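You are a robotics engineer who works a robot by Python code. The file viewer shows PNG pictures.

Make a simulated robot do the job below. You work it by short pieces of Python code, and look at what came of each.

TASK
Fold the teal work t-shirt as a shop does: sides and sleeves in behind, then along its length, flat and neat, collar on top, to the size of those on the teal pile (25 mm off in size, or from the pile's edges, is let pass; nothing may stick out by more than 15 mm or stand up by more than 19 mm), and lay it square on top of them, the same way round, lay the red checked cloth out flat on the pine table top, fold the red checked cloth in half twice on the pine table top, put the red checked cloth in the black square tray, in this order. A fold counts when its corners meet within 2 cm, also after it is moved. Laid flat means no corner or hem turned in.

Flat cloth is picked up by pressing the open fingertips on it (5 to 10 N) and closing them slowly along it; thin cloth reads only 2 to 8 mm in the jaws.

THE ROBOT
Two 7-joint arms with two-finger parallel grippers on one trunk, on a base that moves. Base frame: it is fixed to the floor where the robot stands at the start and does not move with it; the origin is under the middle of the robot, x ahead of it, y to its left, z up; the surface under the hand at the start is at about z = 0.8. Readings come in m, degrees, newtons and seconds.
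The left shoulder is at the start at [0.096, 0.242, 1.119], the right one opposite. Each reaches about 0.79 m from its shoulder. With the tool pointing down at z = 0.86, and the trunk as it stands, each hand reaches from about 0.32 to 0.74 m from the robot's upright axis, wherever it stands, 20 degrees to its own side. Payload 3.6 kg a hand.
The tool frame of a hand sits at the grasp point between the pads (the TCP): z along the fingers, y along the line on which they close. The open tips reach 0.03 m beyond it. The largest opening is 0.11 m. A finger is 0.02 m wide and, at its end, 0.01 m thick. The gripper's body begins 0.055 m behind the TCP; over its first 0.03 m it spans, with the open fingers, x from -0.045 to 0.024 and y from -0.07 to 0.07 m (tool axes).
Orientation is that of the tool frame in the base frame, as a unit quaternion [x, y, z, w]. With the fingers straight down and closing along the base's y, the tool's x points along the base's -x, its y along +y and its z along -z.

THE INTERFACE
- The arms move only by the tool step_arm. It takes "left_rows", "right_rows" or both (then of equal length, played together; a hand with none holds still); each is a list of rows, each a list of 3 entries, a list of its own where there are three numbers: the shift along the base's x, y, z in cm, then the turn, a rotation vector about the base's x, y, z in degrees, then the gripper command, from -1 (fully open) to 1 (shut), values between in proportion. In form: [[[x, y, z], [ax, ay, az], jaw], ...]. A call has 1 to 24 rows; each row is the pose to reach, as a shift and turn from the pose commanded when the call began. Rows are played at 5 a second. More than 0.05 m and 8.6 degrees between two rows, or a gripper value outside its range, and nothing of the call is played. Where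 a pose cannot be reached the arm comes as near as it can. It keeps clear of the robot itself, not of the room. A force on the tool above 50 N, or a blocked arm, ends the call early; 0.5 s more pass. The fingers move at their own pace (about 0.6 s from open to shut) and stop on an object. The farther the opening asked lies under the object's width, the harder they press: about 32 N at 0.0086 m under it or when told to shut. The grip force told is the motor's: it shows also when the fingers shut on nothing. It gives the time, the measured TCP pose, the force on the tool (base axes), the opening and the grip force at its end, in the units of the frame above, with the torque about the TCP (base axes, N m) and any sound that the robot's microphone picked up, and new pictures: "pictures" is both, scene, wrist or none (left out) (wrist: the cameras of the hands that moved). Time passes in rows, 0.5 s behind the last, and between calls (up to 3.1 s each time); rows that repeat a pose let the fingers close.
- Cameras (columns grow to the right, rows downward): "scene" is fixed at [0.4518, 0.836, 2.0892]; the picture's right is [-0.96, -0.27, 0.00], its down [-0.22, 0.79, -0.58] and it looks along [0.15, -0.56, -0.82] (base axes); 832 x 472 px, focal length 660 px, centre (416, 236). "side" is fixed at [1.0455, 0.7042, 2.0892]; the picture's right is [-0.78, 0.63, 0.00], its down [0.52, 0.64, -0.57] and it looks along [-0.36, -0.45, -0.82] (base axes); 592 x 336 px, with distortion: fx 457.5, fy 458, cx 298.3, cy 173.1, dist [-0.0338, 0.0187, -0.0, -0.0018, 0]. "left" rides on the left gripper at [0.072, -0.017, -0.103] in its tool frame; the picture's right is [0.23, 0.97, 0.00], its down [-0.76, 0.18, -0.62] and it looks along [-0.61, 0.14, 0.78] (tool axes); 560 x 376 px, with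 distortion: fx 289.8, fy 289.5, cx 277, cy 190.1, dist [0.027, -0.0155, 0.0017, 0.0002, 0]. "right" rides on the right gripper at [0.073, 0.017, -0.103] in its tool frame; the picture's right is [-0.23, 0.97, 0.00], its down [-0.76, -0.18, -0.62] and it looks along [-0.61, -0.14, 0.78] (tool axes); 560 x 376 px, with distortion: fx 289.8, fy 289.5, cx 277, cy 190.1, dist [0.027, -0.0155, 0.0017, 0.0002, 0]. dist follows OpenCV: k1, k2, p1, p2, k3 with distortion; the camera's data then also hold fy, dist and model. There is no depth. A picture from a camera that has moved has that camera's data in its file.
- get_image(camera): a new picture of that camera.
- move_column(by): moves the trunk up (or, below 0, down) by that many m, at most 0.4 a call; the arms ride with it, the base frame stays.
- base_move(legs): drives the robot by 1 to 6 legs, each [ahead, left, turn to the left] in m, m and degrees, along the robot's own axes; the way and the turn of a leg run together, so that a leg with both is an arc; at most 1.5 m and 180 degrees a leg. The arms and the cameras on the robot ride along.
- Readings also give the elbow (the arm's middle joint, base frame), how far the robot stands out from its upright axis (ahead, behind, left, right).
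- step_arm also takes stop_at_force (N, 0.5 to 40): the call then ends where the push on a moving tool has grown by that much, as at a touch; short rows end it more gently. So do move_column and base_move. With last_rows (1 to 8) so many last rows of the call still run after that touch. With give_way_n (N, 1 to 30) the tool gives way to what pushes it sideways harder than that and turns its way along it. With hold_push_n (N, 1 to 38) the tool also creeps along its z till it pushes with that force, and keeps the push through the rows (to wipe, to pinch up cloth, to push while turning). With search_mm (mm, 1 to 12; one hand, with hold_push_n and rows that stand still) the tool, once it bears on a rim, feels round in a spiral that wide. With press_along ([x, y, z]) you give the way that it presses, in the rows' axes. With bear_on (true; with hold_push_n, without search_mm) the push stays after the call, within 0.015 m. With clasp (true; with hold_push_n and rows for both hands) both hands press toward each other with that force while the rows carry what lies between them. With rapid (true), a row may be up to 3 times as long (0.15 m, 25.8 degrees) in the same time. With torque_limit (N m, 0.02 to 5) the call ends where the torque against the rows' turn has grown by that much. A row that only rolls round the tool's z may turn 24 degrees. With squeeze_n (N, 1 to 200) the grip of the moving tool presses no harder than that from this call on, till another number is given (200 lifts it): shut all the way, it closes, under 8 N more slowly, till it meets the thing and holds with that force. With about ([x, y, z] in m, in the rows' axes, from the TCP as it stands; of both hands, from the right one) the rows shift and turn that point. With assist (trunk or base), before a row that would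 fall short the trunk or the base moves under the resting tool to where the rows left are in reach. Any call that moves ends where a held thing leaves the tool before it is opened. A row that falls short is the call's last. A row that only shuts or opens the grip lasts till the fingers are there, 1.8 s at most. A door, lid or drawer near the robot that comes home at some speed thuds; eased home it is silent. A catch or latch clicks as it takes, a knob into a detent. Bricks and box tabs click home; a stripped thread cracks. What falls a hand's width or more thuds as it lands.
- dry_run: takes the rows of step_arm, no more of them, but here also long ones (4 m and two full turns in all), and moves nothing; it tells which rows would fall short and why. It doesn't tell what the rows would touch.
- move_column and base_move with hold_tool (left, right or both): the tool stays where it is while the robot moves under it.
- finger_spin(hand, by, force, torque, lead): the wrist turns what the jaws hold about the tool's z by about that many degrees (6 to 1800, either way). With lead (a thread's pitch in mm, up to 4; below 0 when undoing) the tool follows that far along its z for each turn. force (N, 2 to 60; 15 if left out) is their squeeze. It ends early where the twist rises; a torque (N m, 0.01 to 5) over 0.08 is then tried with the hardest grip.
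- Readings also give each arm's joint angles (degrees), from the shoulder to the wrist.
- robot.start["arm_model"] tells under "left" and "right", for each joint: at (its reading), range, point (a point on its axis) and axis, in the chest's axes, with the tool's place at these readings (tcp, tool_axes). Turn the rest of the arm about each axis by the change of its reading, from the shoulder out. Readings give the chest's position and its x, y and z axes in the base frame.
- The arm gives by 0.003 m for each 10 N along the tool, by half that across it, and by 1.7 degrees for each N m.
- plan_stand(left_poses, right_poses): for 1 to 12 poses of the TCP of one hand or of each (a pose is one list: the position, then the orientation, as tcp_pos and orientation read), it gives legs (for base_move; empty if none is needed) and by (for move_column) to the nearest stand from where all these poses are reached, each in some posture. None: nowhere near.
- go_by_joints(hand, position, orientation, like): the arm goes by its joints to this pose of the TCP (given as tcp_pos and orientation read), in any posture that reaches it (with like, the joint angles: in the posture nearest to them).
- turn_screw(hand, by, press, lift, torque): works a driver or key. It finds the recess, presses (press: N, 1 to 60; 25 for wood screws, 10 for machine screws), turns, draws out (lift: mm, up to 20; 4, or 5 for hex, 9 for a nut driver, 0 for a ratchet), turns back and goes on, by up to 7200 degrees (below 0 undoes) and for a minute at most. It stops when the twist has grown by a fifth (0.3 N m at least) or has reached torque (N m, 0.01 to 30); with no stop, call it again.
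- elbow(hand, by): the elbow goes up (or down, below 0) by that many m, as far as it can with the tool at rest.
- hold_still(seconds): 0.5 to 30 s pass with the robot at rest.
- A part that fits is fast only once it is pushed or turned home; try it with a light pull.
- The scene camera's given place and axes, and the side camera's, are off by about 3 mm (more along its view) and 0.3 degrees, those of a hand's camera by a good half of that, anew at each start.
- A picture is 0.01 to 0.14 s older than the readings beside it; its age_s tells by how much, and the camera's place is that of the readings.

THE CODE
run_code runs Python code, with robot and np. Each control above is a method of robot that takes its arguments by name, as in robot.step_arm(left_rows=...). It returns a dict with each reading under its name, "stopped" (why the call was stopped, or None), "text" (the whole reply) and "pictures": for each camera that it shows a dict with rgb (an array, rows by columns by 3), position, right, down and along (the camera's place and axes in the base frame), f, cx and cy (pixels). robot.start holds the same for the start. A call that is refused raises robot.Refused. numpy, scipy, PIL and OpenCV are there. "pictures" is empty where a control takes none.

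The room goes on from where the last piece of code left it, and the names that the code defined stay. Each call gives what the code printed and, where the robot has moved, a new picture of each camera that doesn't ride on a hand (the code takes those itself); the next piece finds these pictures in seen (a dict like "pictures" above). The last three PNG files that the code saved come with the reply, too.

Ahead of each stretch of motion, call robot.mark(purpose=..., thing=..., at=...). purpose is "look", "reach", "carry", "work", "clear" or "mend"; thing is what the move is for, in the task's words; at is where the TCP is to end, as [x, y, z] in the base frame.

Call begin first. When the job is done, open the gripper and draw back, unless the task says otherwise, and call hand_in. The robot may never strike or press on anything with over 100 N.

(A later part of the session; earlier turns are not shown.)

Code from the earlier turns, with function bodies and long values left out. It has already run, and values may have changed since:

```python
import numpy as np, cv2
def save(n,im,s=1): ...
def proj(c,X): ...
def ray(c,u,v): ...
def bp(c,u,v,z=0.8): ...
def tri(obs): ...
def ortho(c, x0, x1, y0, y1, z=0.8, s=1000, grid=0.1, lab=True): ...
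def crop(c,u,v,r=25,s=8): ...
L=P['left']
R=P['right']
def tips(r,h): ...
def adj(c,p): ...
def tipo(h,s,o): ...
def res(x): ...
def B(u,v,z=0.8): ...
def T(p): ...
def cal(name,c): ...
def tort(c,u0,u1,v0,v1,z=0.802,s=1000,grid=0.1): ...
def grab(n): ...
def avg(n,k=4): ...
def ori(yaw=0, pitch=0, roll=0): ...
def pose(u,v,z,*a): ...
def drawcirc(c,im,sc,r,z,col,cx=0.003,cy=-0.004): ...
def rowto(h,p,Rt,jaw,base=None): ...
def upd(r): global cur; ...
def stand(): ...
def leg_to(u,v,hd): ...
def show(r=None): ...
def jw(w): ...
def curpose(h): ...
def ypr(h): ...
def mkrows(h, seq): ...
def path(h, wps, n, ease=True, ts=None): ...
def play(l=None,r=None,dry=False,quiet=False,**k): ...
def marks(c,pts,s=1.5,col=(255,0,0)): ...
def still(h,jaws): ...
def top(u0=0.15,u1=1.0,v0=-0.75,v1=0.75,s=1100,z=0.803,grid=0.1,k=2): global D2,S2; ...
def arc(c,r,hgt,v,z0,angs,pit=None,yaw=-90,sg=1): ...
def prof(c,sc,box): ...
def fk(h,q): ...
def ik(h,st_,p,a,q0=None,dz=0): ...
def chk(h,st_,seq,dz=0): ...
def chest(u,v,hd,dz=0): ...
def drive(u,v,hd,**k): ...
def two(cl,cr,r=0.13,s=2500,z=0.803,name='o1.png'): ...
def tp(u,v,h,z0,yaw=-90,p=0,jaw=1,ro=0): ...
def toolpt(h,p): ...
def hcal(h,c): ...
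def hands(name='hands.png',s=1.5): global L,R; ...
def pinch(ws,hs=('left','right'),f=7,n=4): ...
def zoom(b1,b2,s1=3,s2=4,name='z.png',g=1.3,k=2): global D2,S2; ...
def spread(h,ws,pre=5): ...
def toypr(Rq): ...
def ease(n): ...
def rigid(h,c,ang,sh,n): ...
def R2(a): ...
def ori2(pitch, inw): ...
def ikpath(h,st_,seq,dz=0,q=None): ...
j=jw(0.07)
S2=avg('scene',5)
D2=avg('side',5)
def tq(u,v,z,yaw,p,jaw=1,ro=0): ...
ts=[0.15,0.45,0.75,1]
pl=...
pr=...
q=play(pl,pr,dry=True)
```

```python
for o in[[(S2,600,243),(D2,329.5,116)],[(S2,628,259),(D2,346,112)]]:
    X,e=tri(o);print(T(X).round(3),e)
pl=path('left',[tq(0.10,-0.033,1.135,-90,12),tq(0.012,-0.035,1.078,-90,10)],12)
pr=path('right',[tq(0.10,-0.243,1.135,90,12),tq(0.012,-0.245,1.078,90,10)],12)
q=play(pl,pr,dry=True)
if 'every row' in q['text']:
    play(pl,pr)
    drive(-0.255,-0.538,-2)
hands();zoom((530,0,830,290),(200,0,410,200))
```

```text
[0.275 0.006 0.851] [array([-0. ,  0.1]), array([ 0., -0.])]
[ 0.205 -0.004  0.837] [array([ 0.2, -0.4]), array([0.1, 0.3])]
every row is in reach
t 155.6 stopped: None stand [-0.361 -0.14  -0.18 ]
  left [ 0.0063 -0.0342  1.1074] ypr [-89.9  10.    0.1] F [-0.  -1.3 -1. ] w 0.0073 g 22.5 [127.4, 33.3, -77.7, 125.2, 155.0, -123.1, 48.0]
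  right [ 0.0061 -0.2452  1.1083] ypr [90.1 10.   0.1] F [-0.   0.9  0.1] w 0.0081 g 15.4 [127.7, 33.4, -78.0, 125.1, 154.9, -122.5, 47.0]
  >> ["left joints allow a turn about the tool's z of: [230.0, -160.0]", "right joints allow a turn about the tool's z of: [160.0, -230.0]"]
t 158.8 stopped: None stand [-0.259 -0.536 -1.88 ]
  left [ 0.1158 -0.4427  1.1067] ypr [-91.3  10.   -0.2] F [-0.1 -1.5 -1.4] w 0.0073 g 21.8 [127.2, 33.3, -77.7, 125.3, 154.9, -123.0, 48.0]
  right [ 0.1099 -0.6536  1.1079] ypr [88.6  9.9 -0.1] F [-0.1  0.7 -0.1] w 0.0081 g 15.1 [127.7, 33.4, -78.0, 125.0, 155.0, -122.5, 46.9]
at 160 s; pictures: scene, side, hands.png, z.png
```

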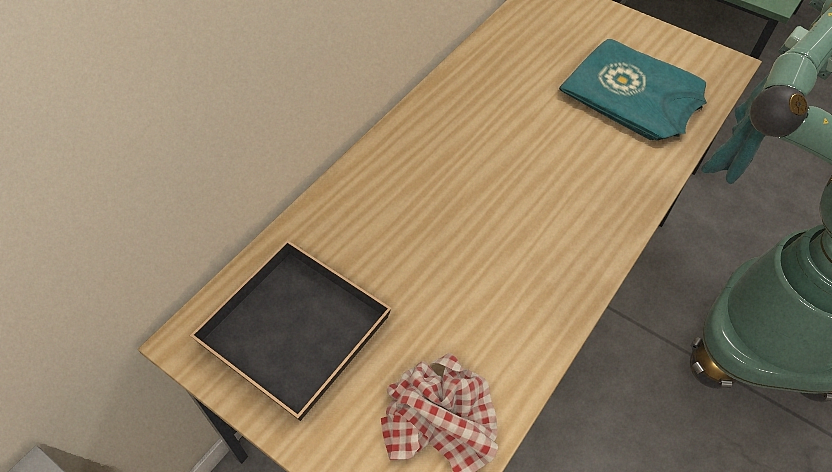

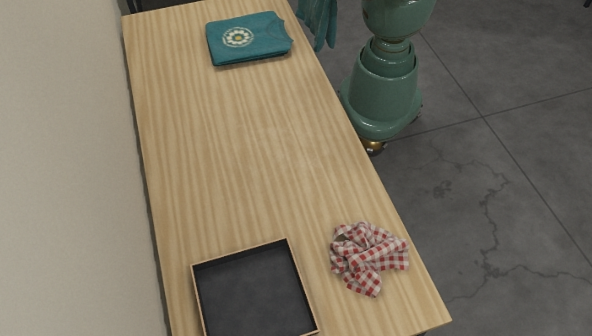

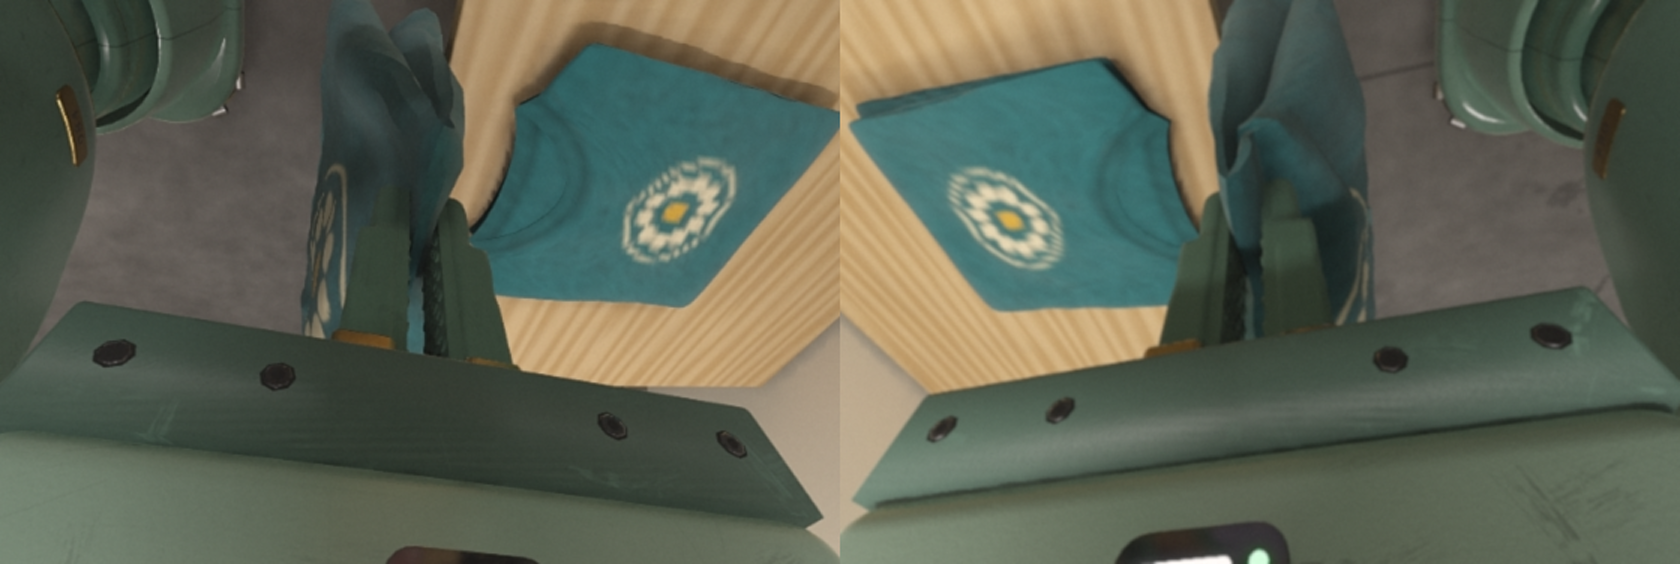

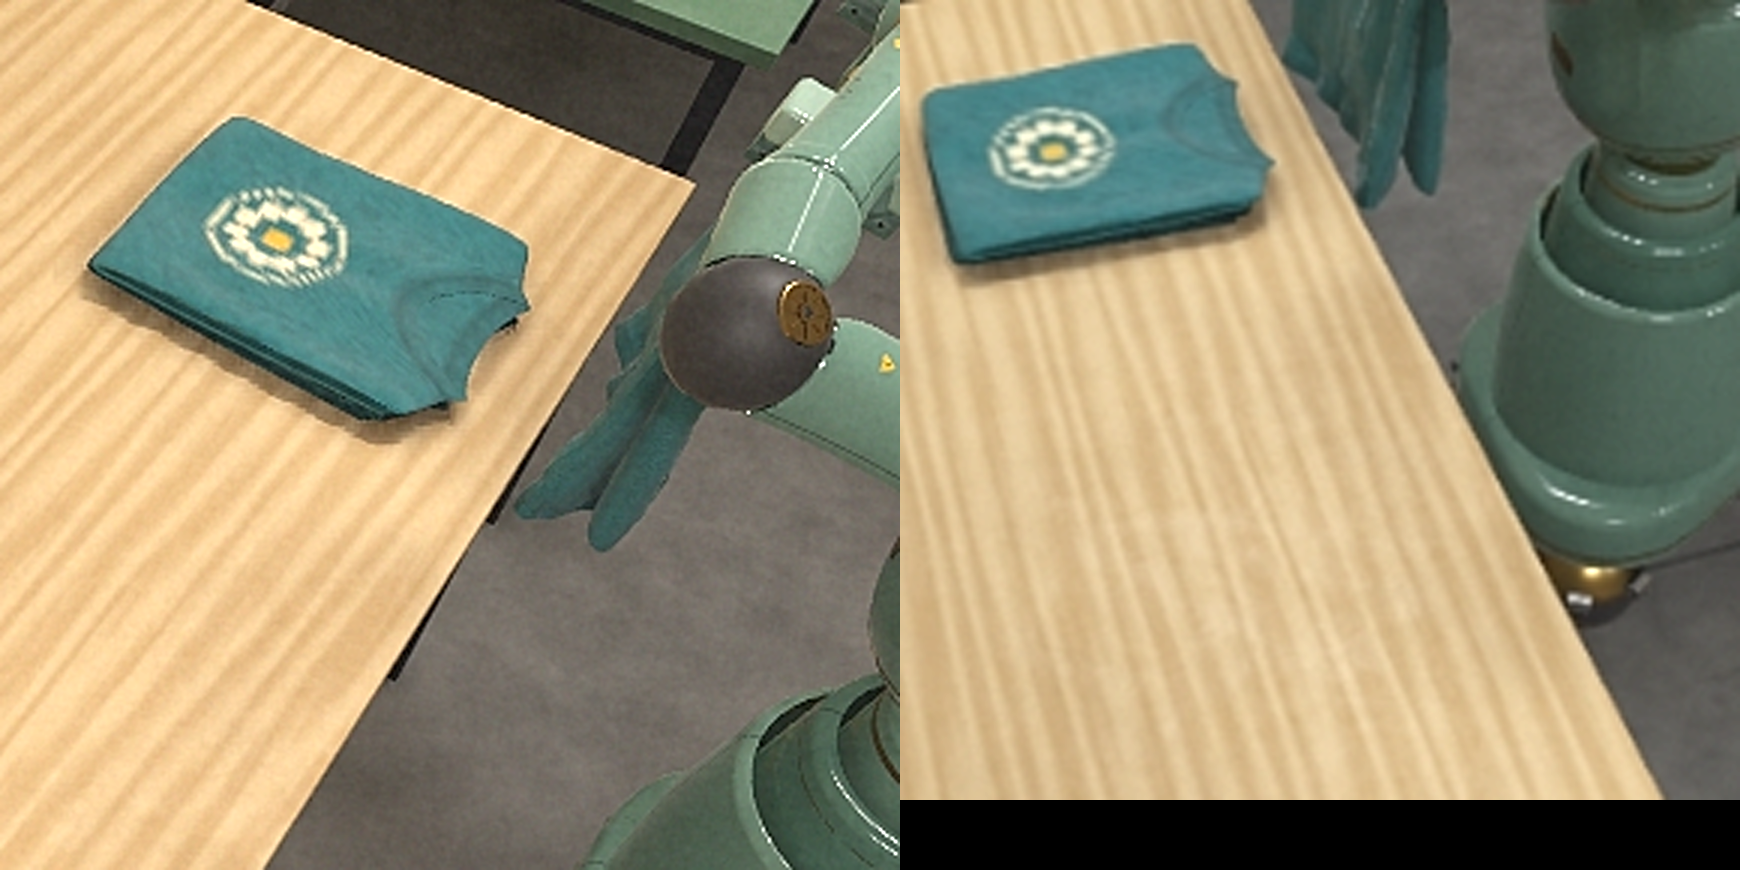

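```python
X,e=tri([(L,675/1.5,213/1.5),(R,(1011-840)/1.5,220/1.5)]);print('logo',T(X).round(4),e)
save('o1.png',np.hstack([tort(L,0.2,0.66,-0.76,-0.34,z=0.829,s=2000,grid=0.05),tort(R,0.2,0.66,-0.76,-0.34,z=0.829,s=2000,grid=0.05)]))
for o in[[(S2,702.5,170),(D2,316,51)],[(S2,730,183),(D2,332,48)]]:
    X,e=tri(o);print(T(X).round(3),e)
```

```text
logo [ 0.4889 -0.5468  0.8278] [array([-2.6, -1.1]), array([-2.4,  1.2])]
[ 0.173 -0.424  0.774] [array([ 0.4, -0.9]), array([0.2, 0.6])]
[ 0.098 -0.427  0.77 ] [array([ 0.3, -0.6]), array([0.1, 0.4])]
at 160 s; pictures: o1.png
```

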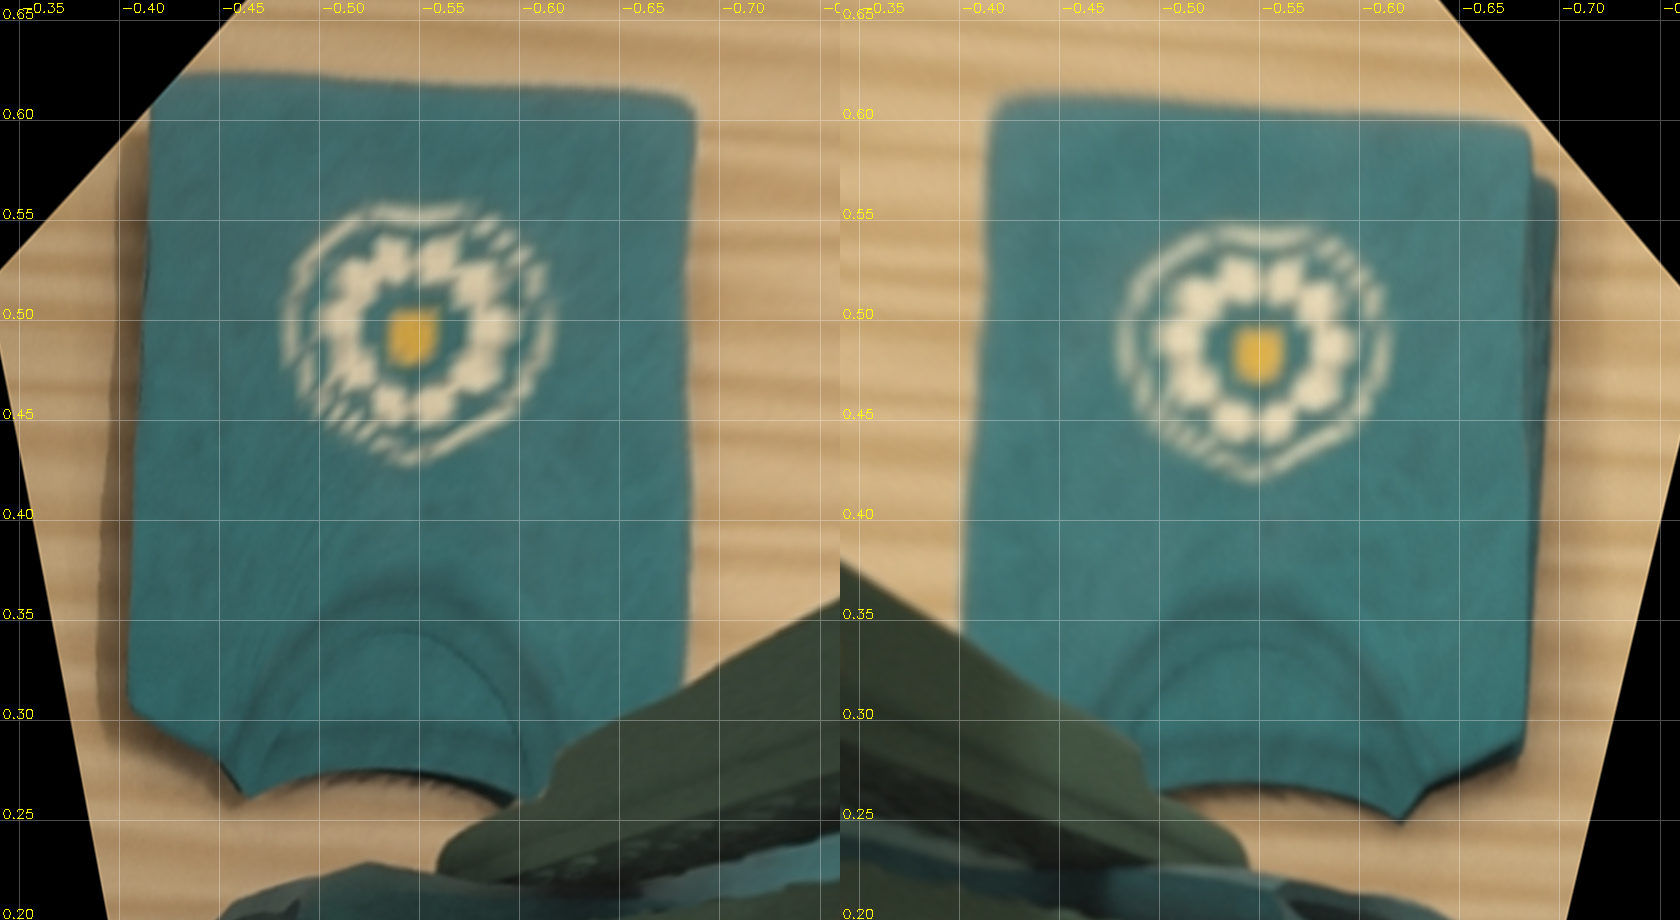

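```python
pl=path('left',[tq(0.122,-0.438,1.05,-91.5,10)],3)
pr=path('right',[tq(0.116,-0.649,1.05,88.5,10)],3)
play(pl,pr,quiet=True)
drive(-0.06,-0.535,-1.9)
hands();zoom((530,0,830,290),(200,0,410,200))
```

```text
>> ["left joints allow a turn about the tool's z of: [240.0, -160.0]", "right joints allow a turn about the tool's z of: [170.0, -240.0]"]
t 165.0 stopped: None stand [-0.064 -0.541 -1.68 ]
  left [ 0.3132 -0.4363  1.0793] ypr [-91.4  10.   -0.2] F [-0.5 -1.3 -1.2] w 0.0073 g 21.9 [123.3, 34.6, -78.6, 128.7, 149.9, -121.3, 48.1]
  right [ 0.3071 -0.6471  1.08  ] ypr [88.5  9.9 -0.3] F [-0.   0.9  0.1] w 0.0081 g 15.0 [123.7, 32.7, -79.1, 127.7, 149.3, -120.2, 47.9]
at 169 s; pictures: scene, side, hands.png, z.png
```

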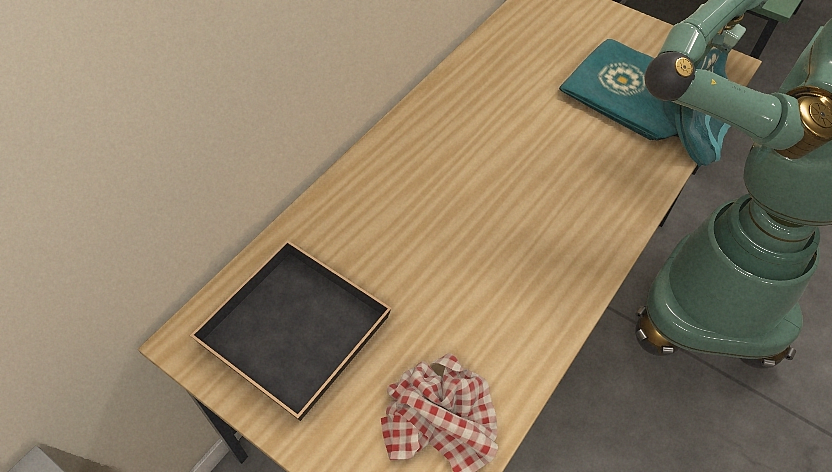

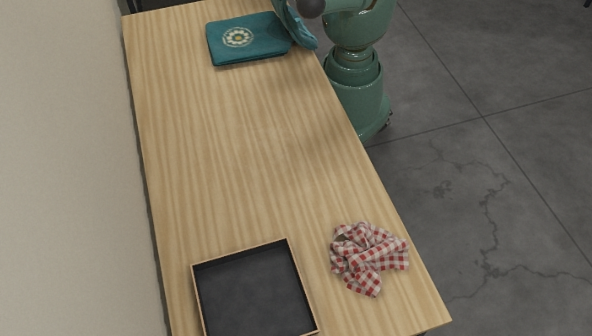

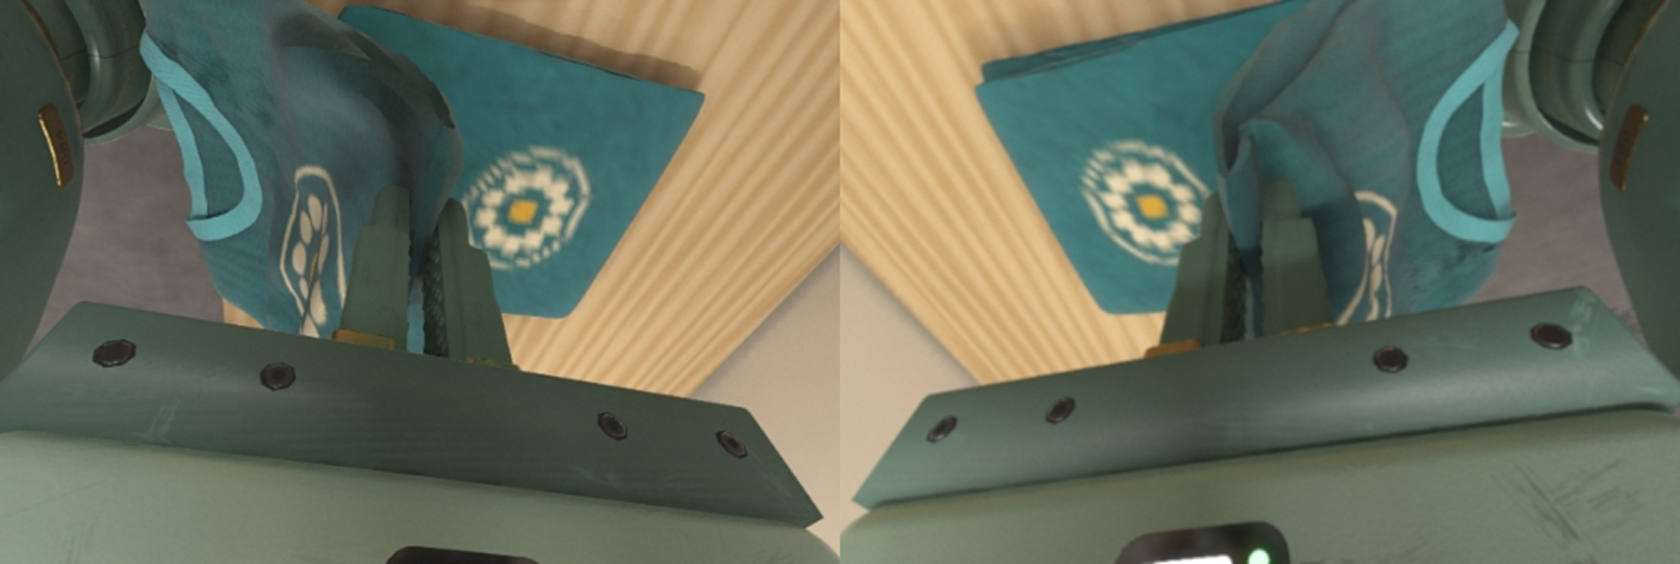

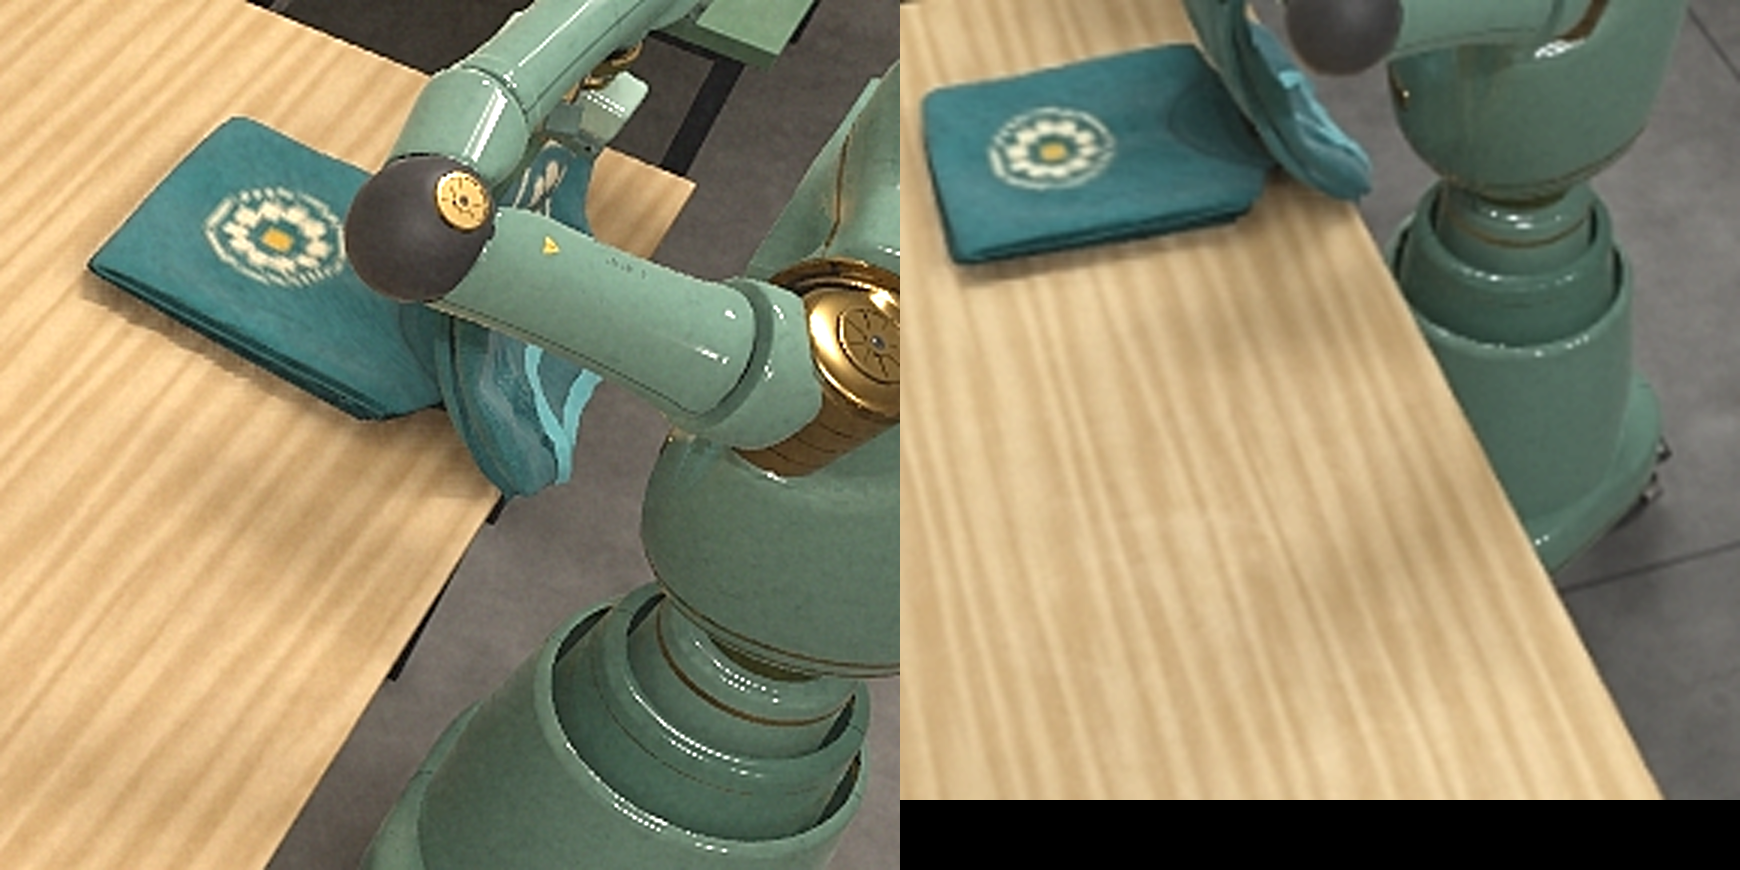

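```python
pl=path('left',[tq(0.385,-0.437,1.045,-91.7,8),tq(0.44,-0.439,1.012,-91.8,4)],12)
pr=path('right',[tq(0.379,-0.648,1.045,88.3,8),tq(0.434,-0.650,1.012,88.2,4)],12)
q=play(pl,pr,dry=True)
if 'every row' in q['text']: play(pl,pr)
hands();zoom((530,0,770,200),(180,0,350,100),s1=4,s2=5)
def pileview(z=0.85):
    a=[tort(c,0.15,0.66,-0.76,-0.34,z=z,s=1100,grid=0.05) for c in(S2,D2,L,R)]
    pp=np.array([[0.305,-0.406],[0.258,-0.46],[0.272,-0.53],[0.254,-0.60],[0.29,-0.683],[0.598,-0.69],[0.61,-0.418]])
    for im in a: cv2.polylines(im,[np.c_[(-0.34-pp[:,1])*1100,(0.66-pp[:,0])*1100].astype(np.int32)],True,(255,0,0),1)
    save('o1.png',np.hstack(a))
pileview()
```

```text
every row is in reach
t 176.6 stopped: None stand [-0.064 -0.541 -1.68 ]
  left [ 0.4376 -0.4397  1.0418] ypr [-91.8   4.   -0.1] F [-0.5 -0.6 -0.7] w 0.0073 g 22.3 [110.3, 29.8, -78.9, 102.2, 141.7, -127.8, 28.8]
  right [ 0.4316 -0.6505  1.0418] ypr [88.4  4.3 -0.1] F [-0.6  0.5 -0.4] w 0.0081 g 15.0 [110.7, 28.0, -79.4, 101.3, 141.1, -126.8, 29.1]
  >> ["left joints allow a turn about the tool's z of: [230.0, -200.0]", "right joints allow a turn about the tool's z of: [190.0, -230.0]"]
at 179 s; pictures: scene, side, hands.png, z.png, o1.png
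```

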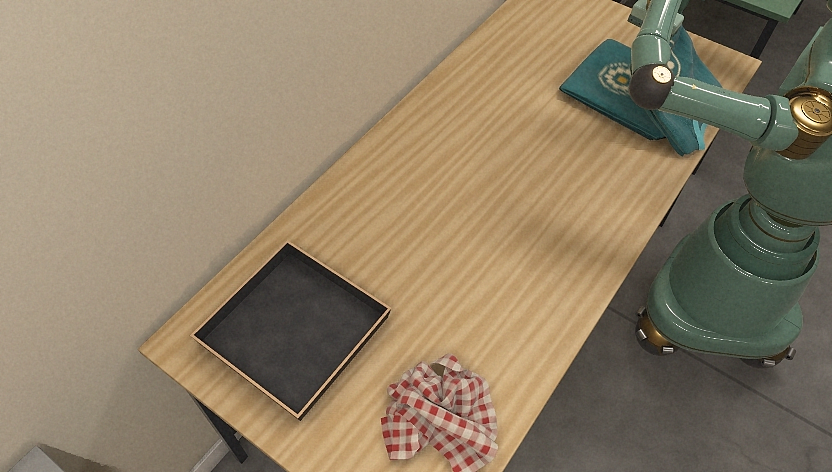

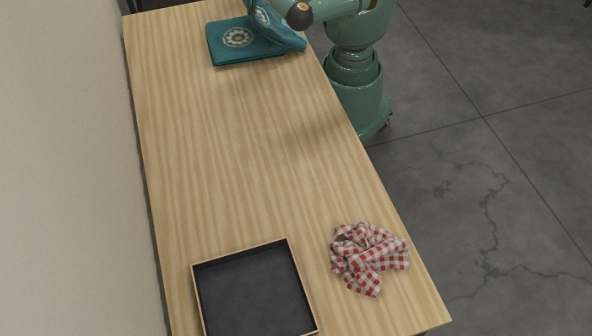

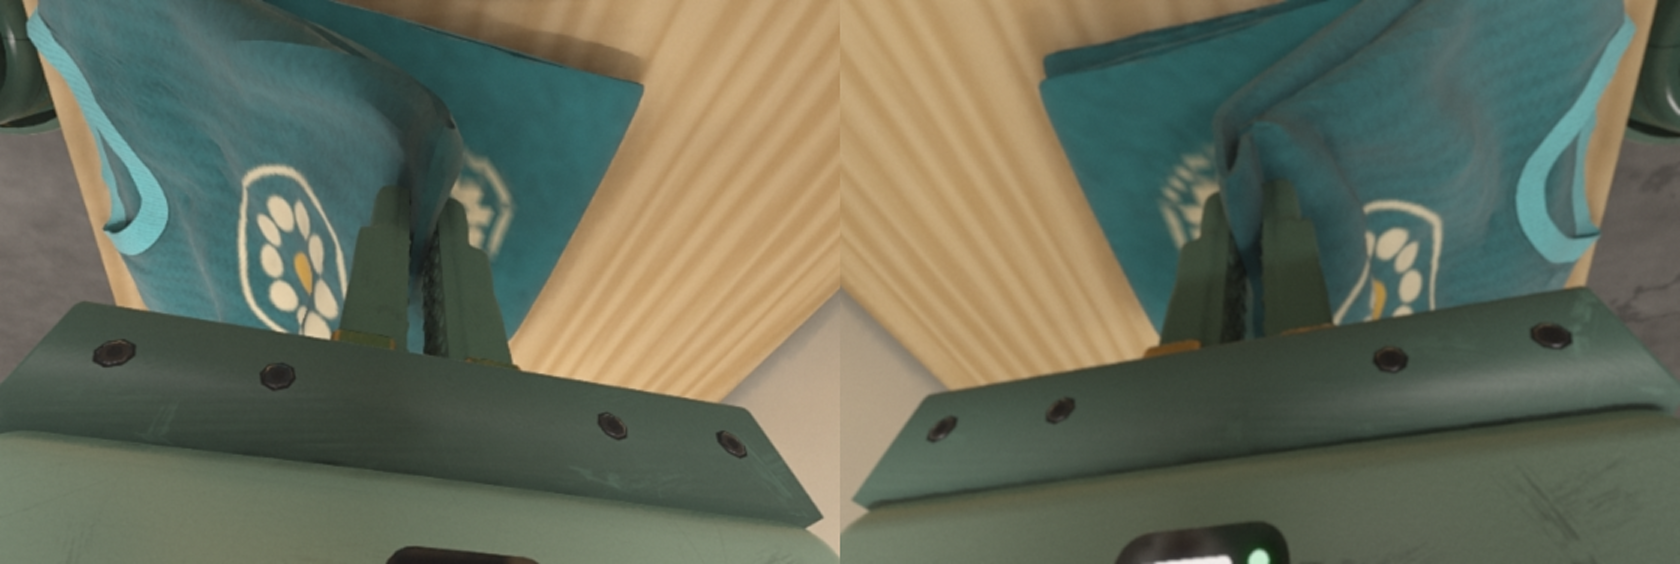

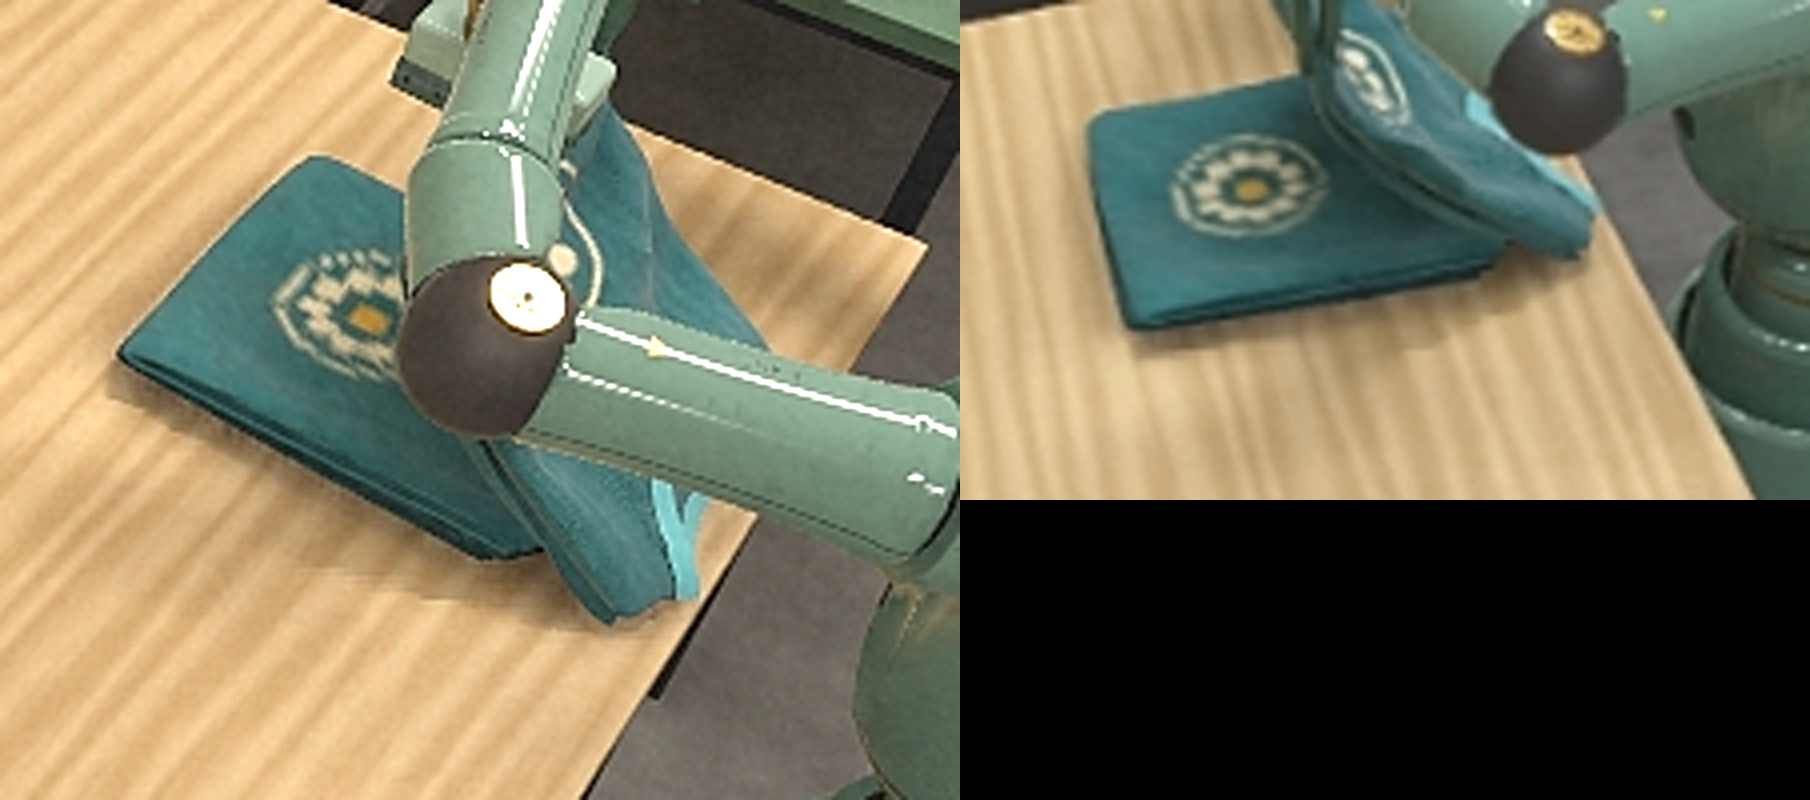

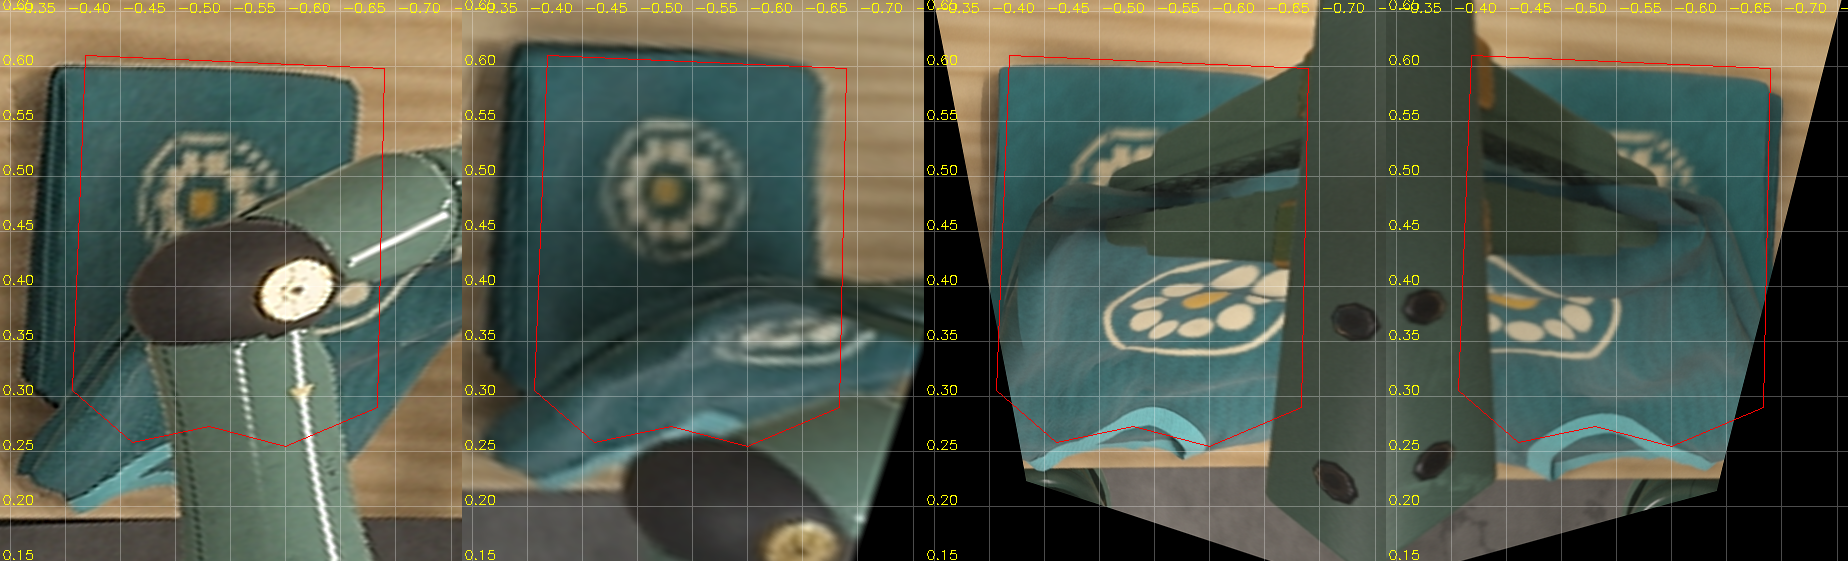

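```python
pl=path('left',[tq(0.485,-0.442,1.003,-91.8,0),tq(0.515,-0.444,0.975,-91.8,-4)],10)
pr=path('right',[tq(0.479,-0.653,1.003,88.2,0),tq(0.509,-0.655,0.975,88.2,-4)],10)
q=play(pl,pr,dry=True)
if 'every row' in q['text']: play(pl,pr)
hands();zoom((530,0,770,200),(180,0,350,100),s1=4,s2=5);pileview(0.835)
```

```text
every row is in reach
t 181.7 stopped: None stand [-0.064 -0.541 -1.68 ]
  left [ 0.5169 -0.4436  1.0048] ypr [-91.8  -3.8   0. ] F [-0.4 -0.6 -0.6] w 0.0071 g 21.8 [104.7, 20.0, -78.6, 74.3, 140.1, -131.7, 13.1]
  right [ 0.5112 -0.6546  1.0045] ypr [88.1 -4.   0.1] F [-0.5  0.5 -0.4] w 0.0081 g 15.4 [105.2, 18.7, -79.5, 73.1, 140.3, -131.1, 13.3]
  >> ["left joints allow a turn about the tool's z of: [210.0, -190.0]", "right joints allow a turn about the tool's z of: [190.0, -210.0]"]
at 182 s; pictures: scene, side, hands.png, z.png, o1.png
```

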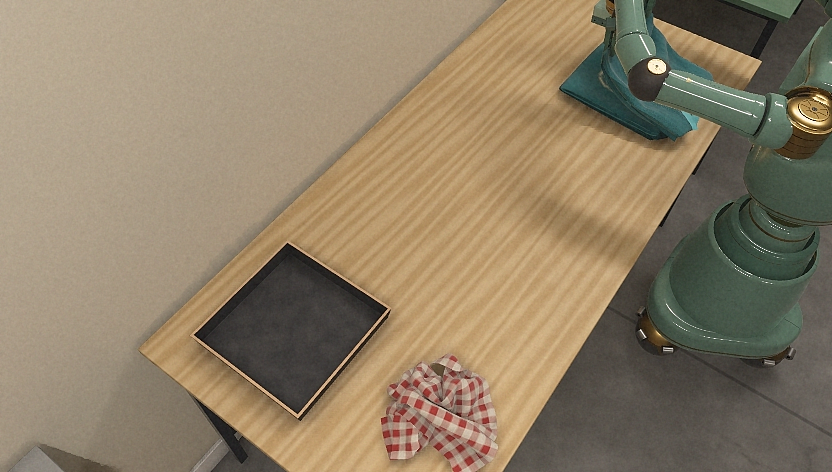

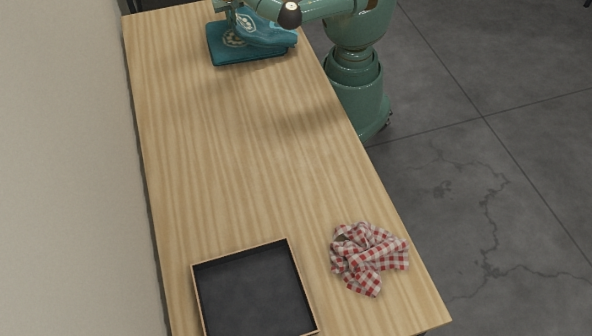

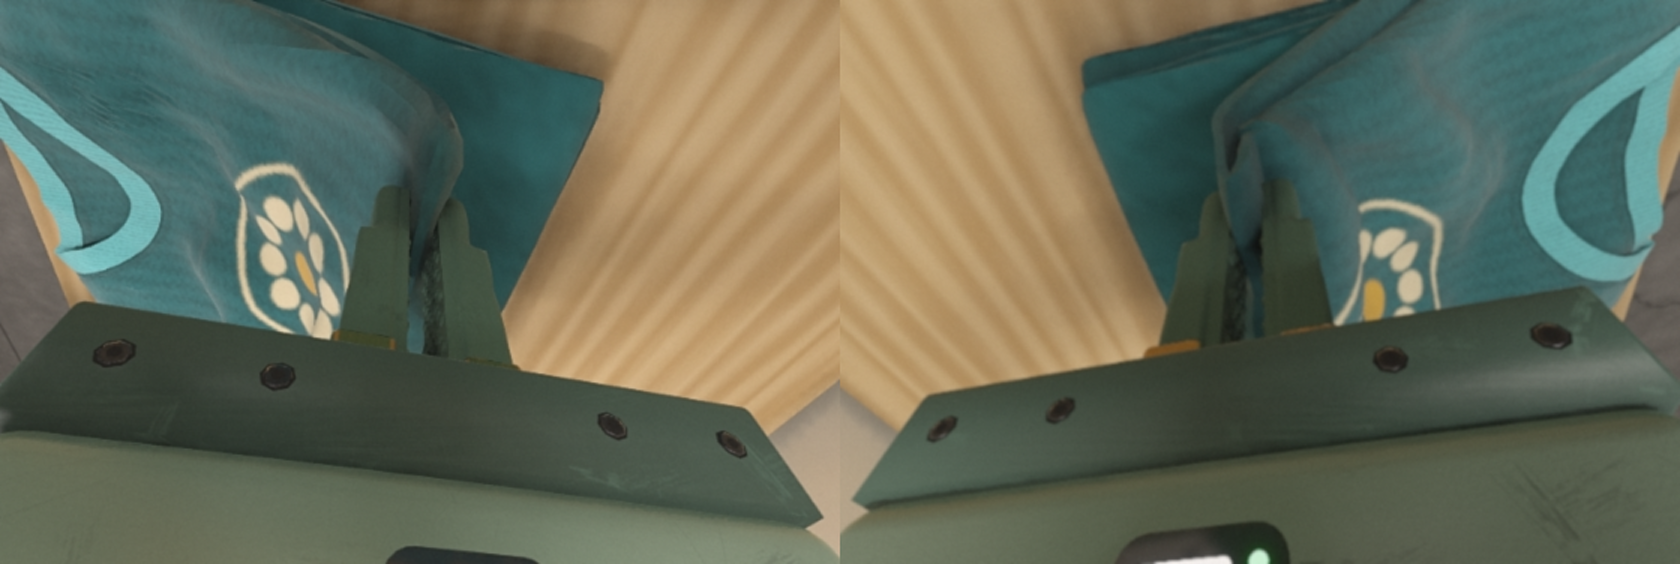

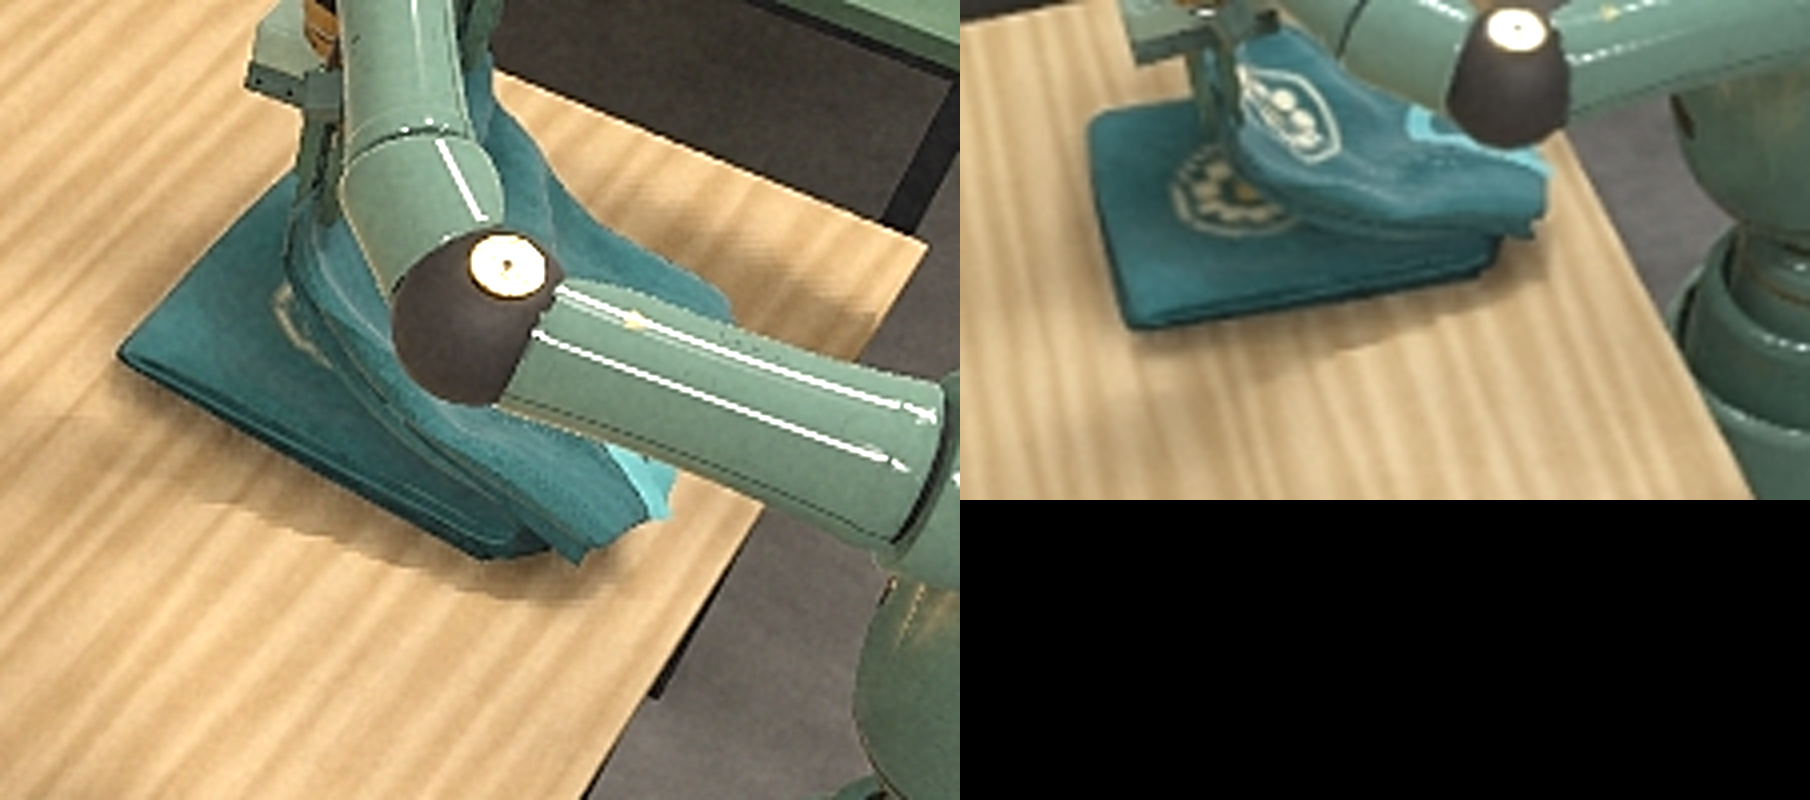

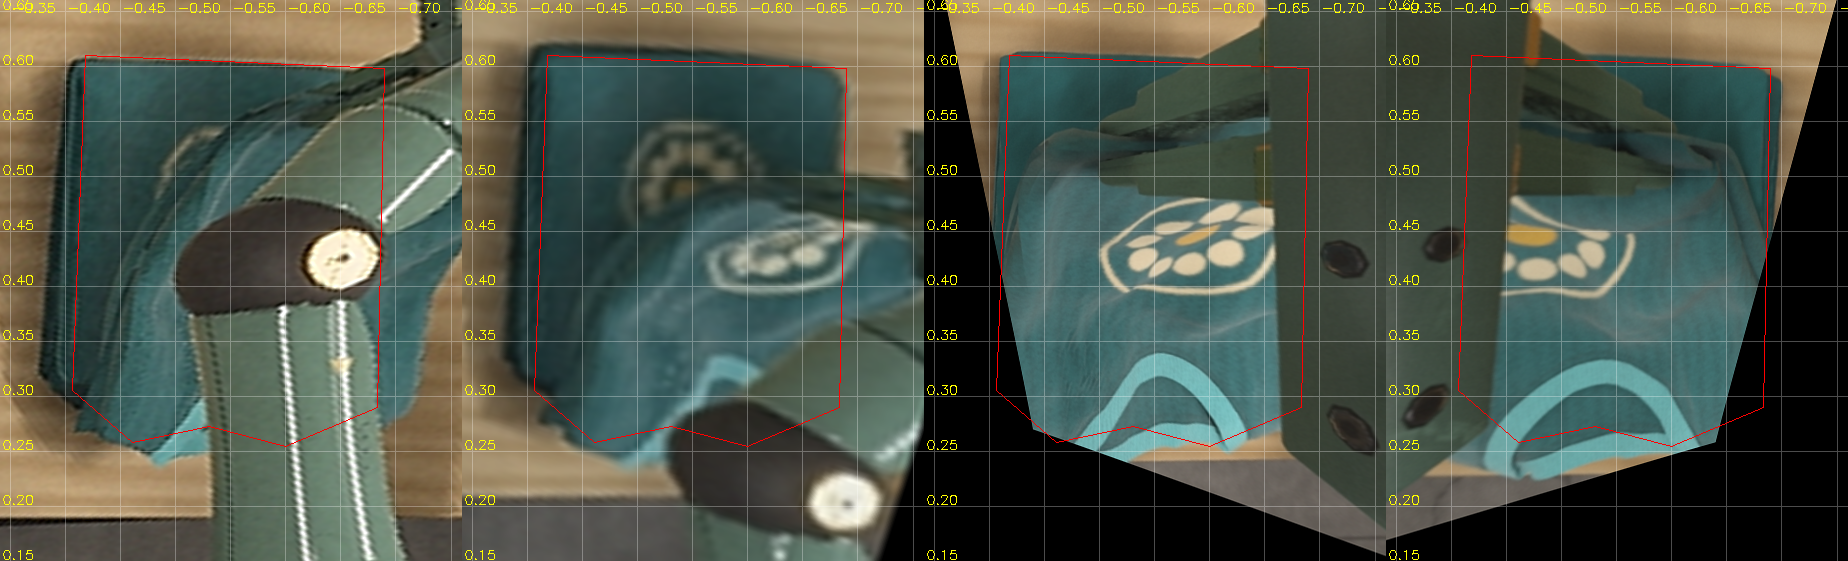

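```python
pl=path('left',[tq(0.527,-0.445,0.925,-91.8,-14)],5)
pr=path('right',[tq(0.521,-0.656,0.925,88.2,-14)],5)
q=play(pl,pr,dry=True)
if 'every row' in q['text']:
    play(pl,pr,quiet=True)
    drive(-0.030,-0.542,-1.7)
    pl=path('left',[tq(0.580,-0.447,0.875,-91.8,-17)],6)
    pr=path('right',[tq(0.573,-0.658,0.875,88.2,-17)],6)
    q=play(pl,pr,dry=True)
    if 'every row' in q['text']: play(pl,pr)
hands();zoom((530,0,770,200),(180,0,350,100),s1=4,s2=5);pileview(0.845)
```

```text
every row is in reach
  >> ["left joints allow a turn about the tool's z of: [190.0, -190.0]", "right joints allow a turn about the tool's z of: [190.0, -200.0]"]
t 184.8 stopped: None stand [-0.027 -0.538 -1.98 ]
  left [ 0.568  -0.4474  0.955 ] ypr [-91.9 -14.2  -0.1] F [-0.3 -0.1 -0.3] w 0.0071 g 21.4 [100.3, 12.6, -80.2, 55.7, 143.9, -135.4, 5.1]
  right [ 0.5613 -0.6581  0.9544] ypr [ 87.9 -14.2   0. ] F [-0.3  0.8 -0.4] w 0.0081 g 15.5 [100.9, 11.4, -81.4, 54.6, 144.2, -135.3, 5.6]
every row is in reach
t 187.4 stopped: None stand [-0.027 -0.538 -1.98 ]
  left [ 0.5886 -0.4475  0.9034] ypr [-91.8 -16.8  -0.2] F [-0.6 -0.2 -0.2] w 0.0071 g 22.4 [95.4, 5.1, -77.9, 38.3, 135.7, -133.4, -7.2]
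  right [ 0.5813 -0.6585  0.9034] ypr [ 88.  -16.6  -0.1] F [-0.4  0.3  0. ] w 0.0081 g 15.1 [95.9, 3.8, -79.2, 37.7, 135.7, -133.1, -6.4]
  >> ["left joints allow a turn about the tool's z of: [180.0, -190.0]", "right joints allow a turn about the tool's z of: [190.0, -180.0]"]
at 188 s; pictures: scene, side, hands.png, z.png, o1.png
```

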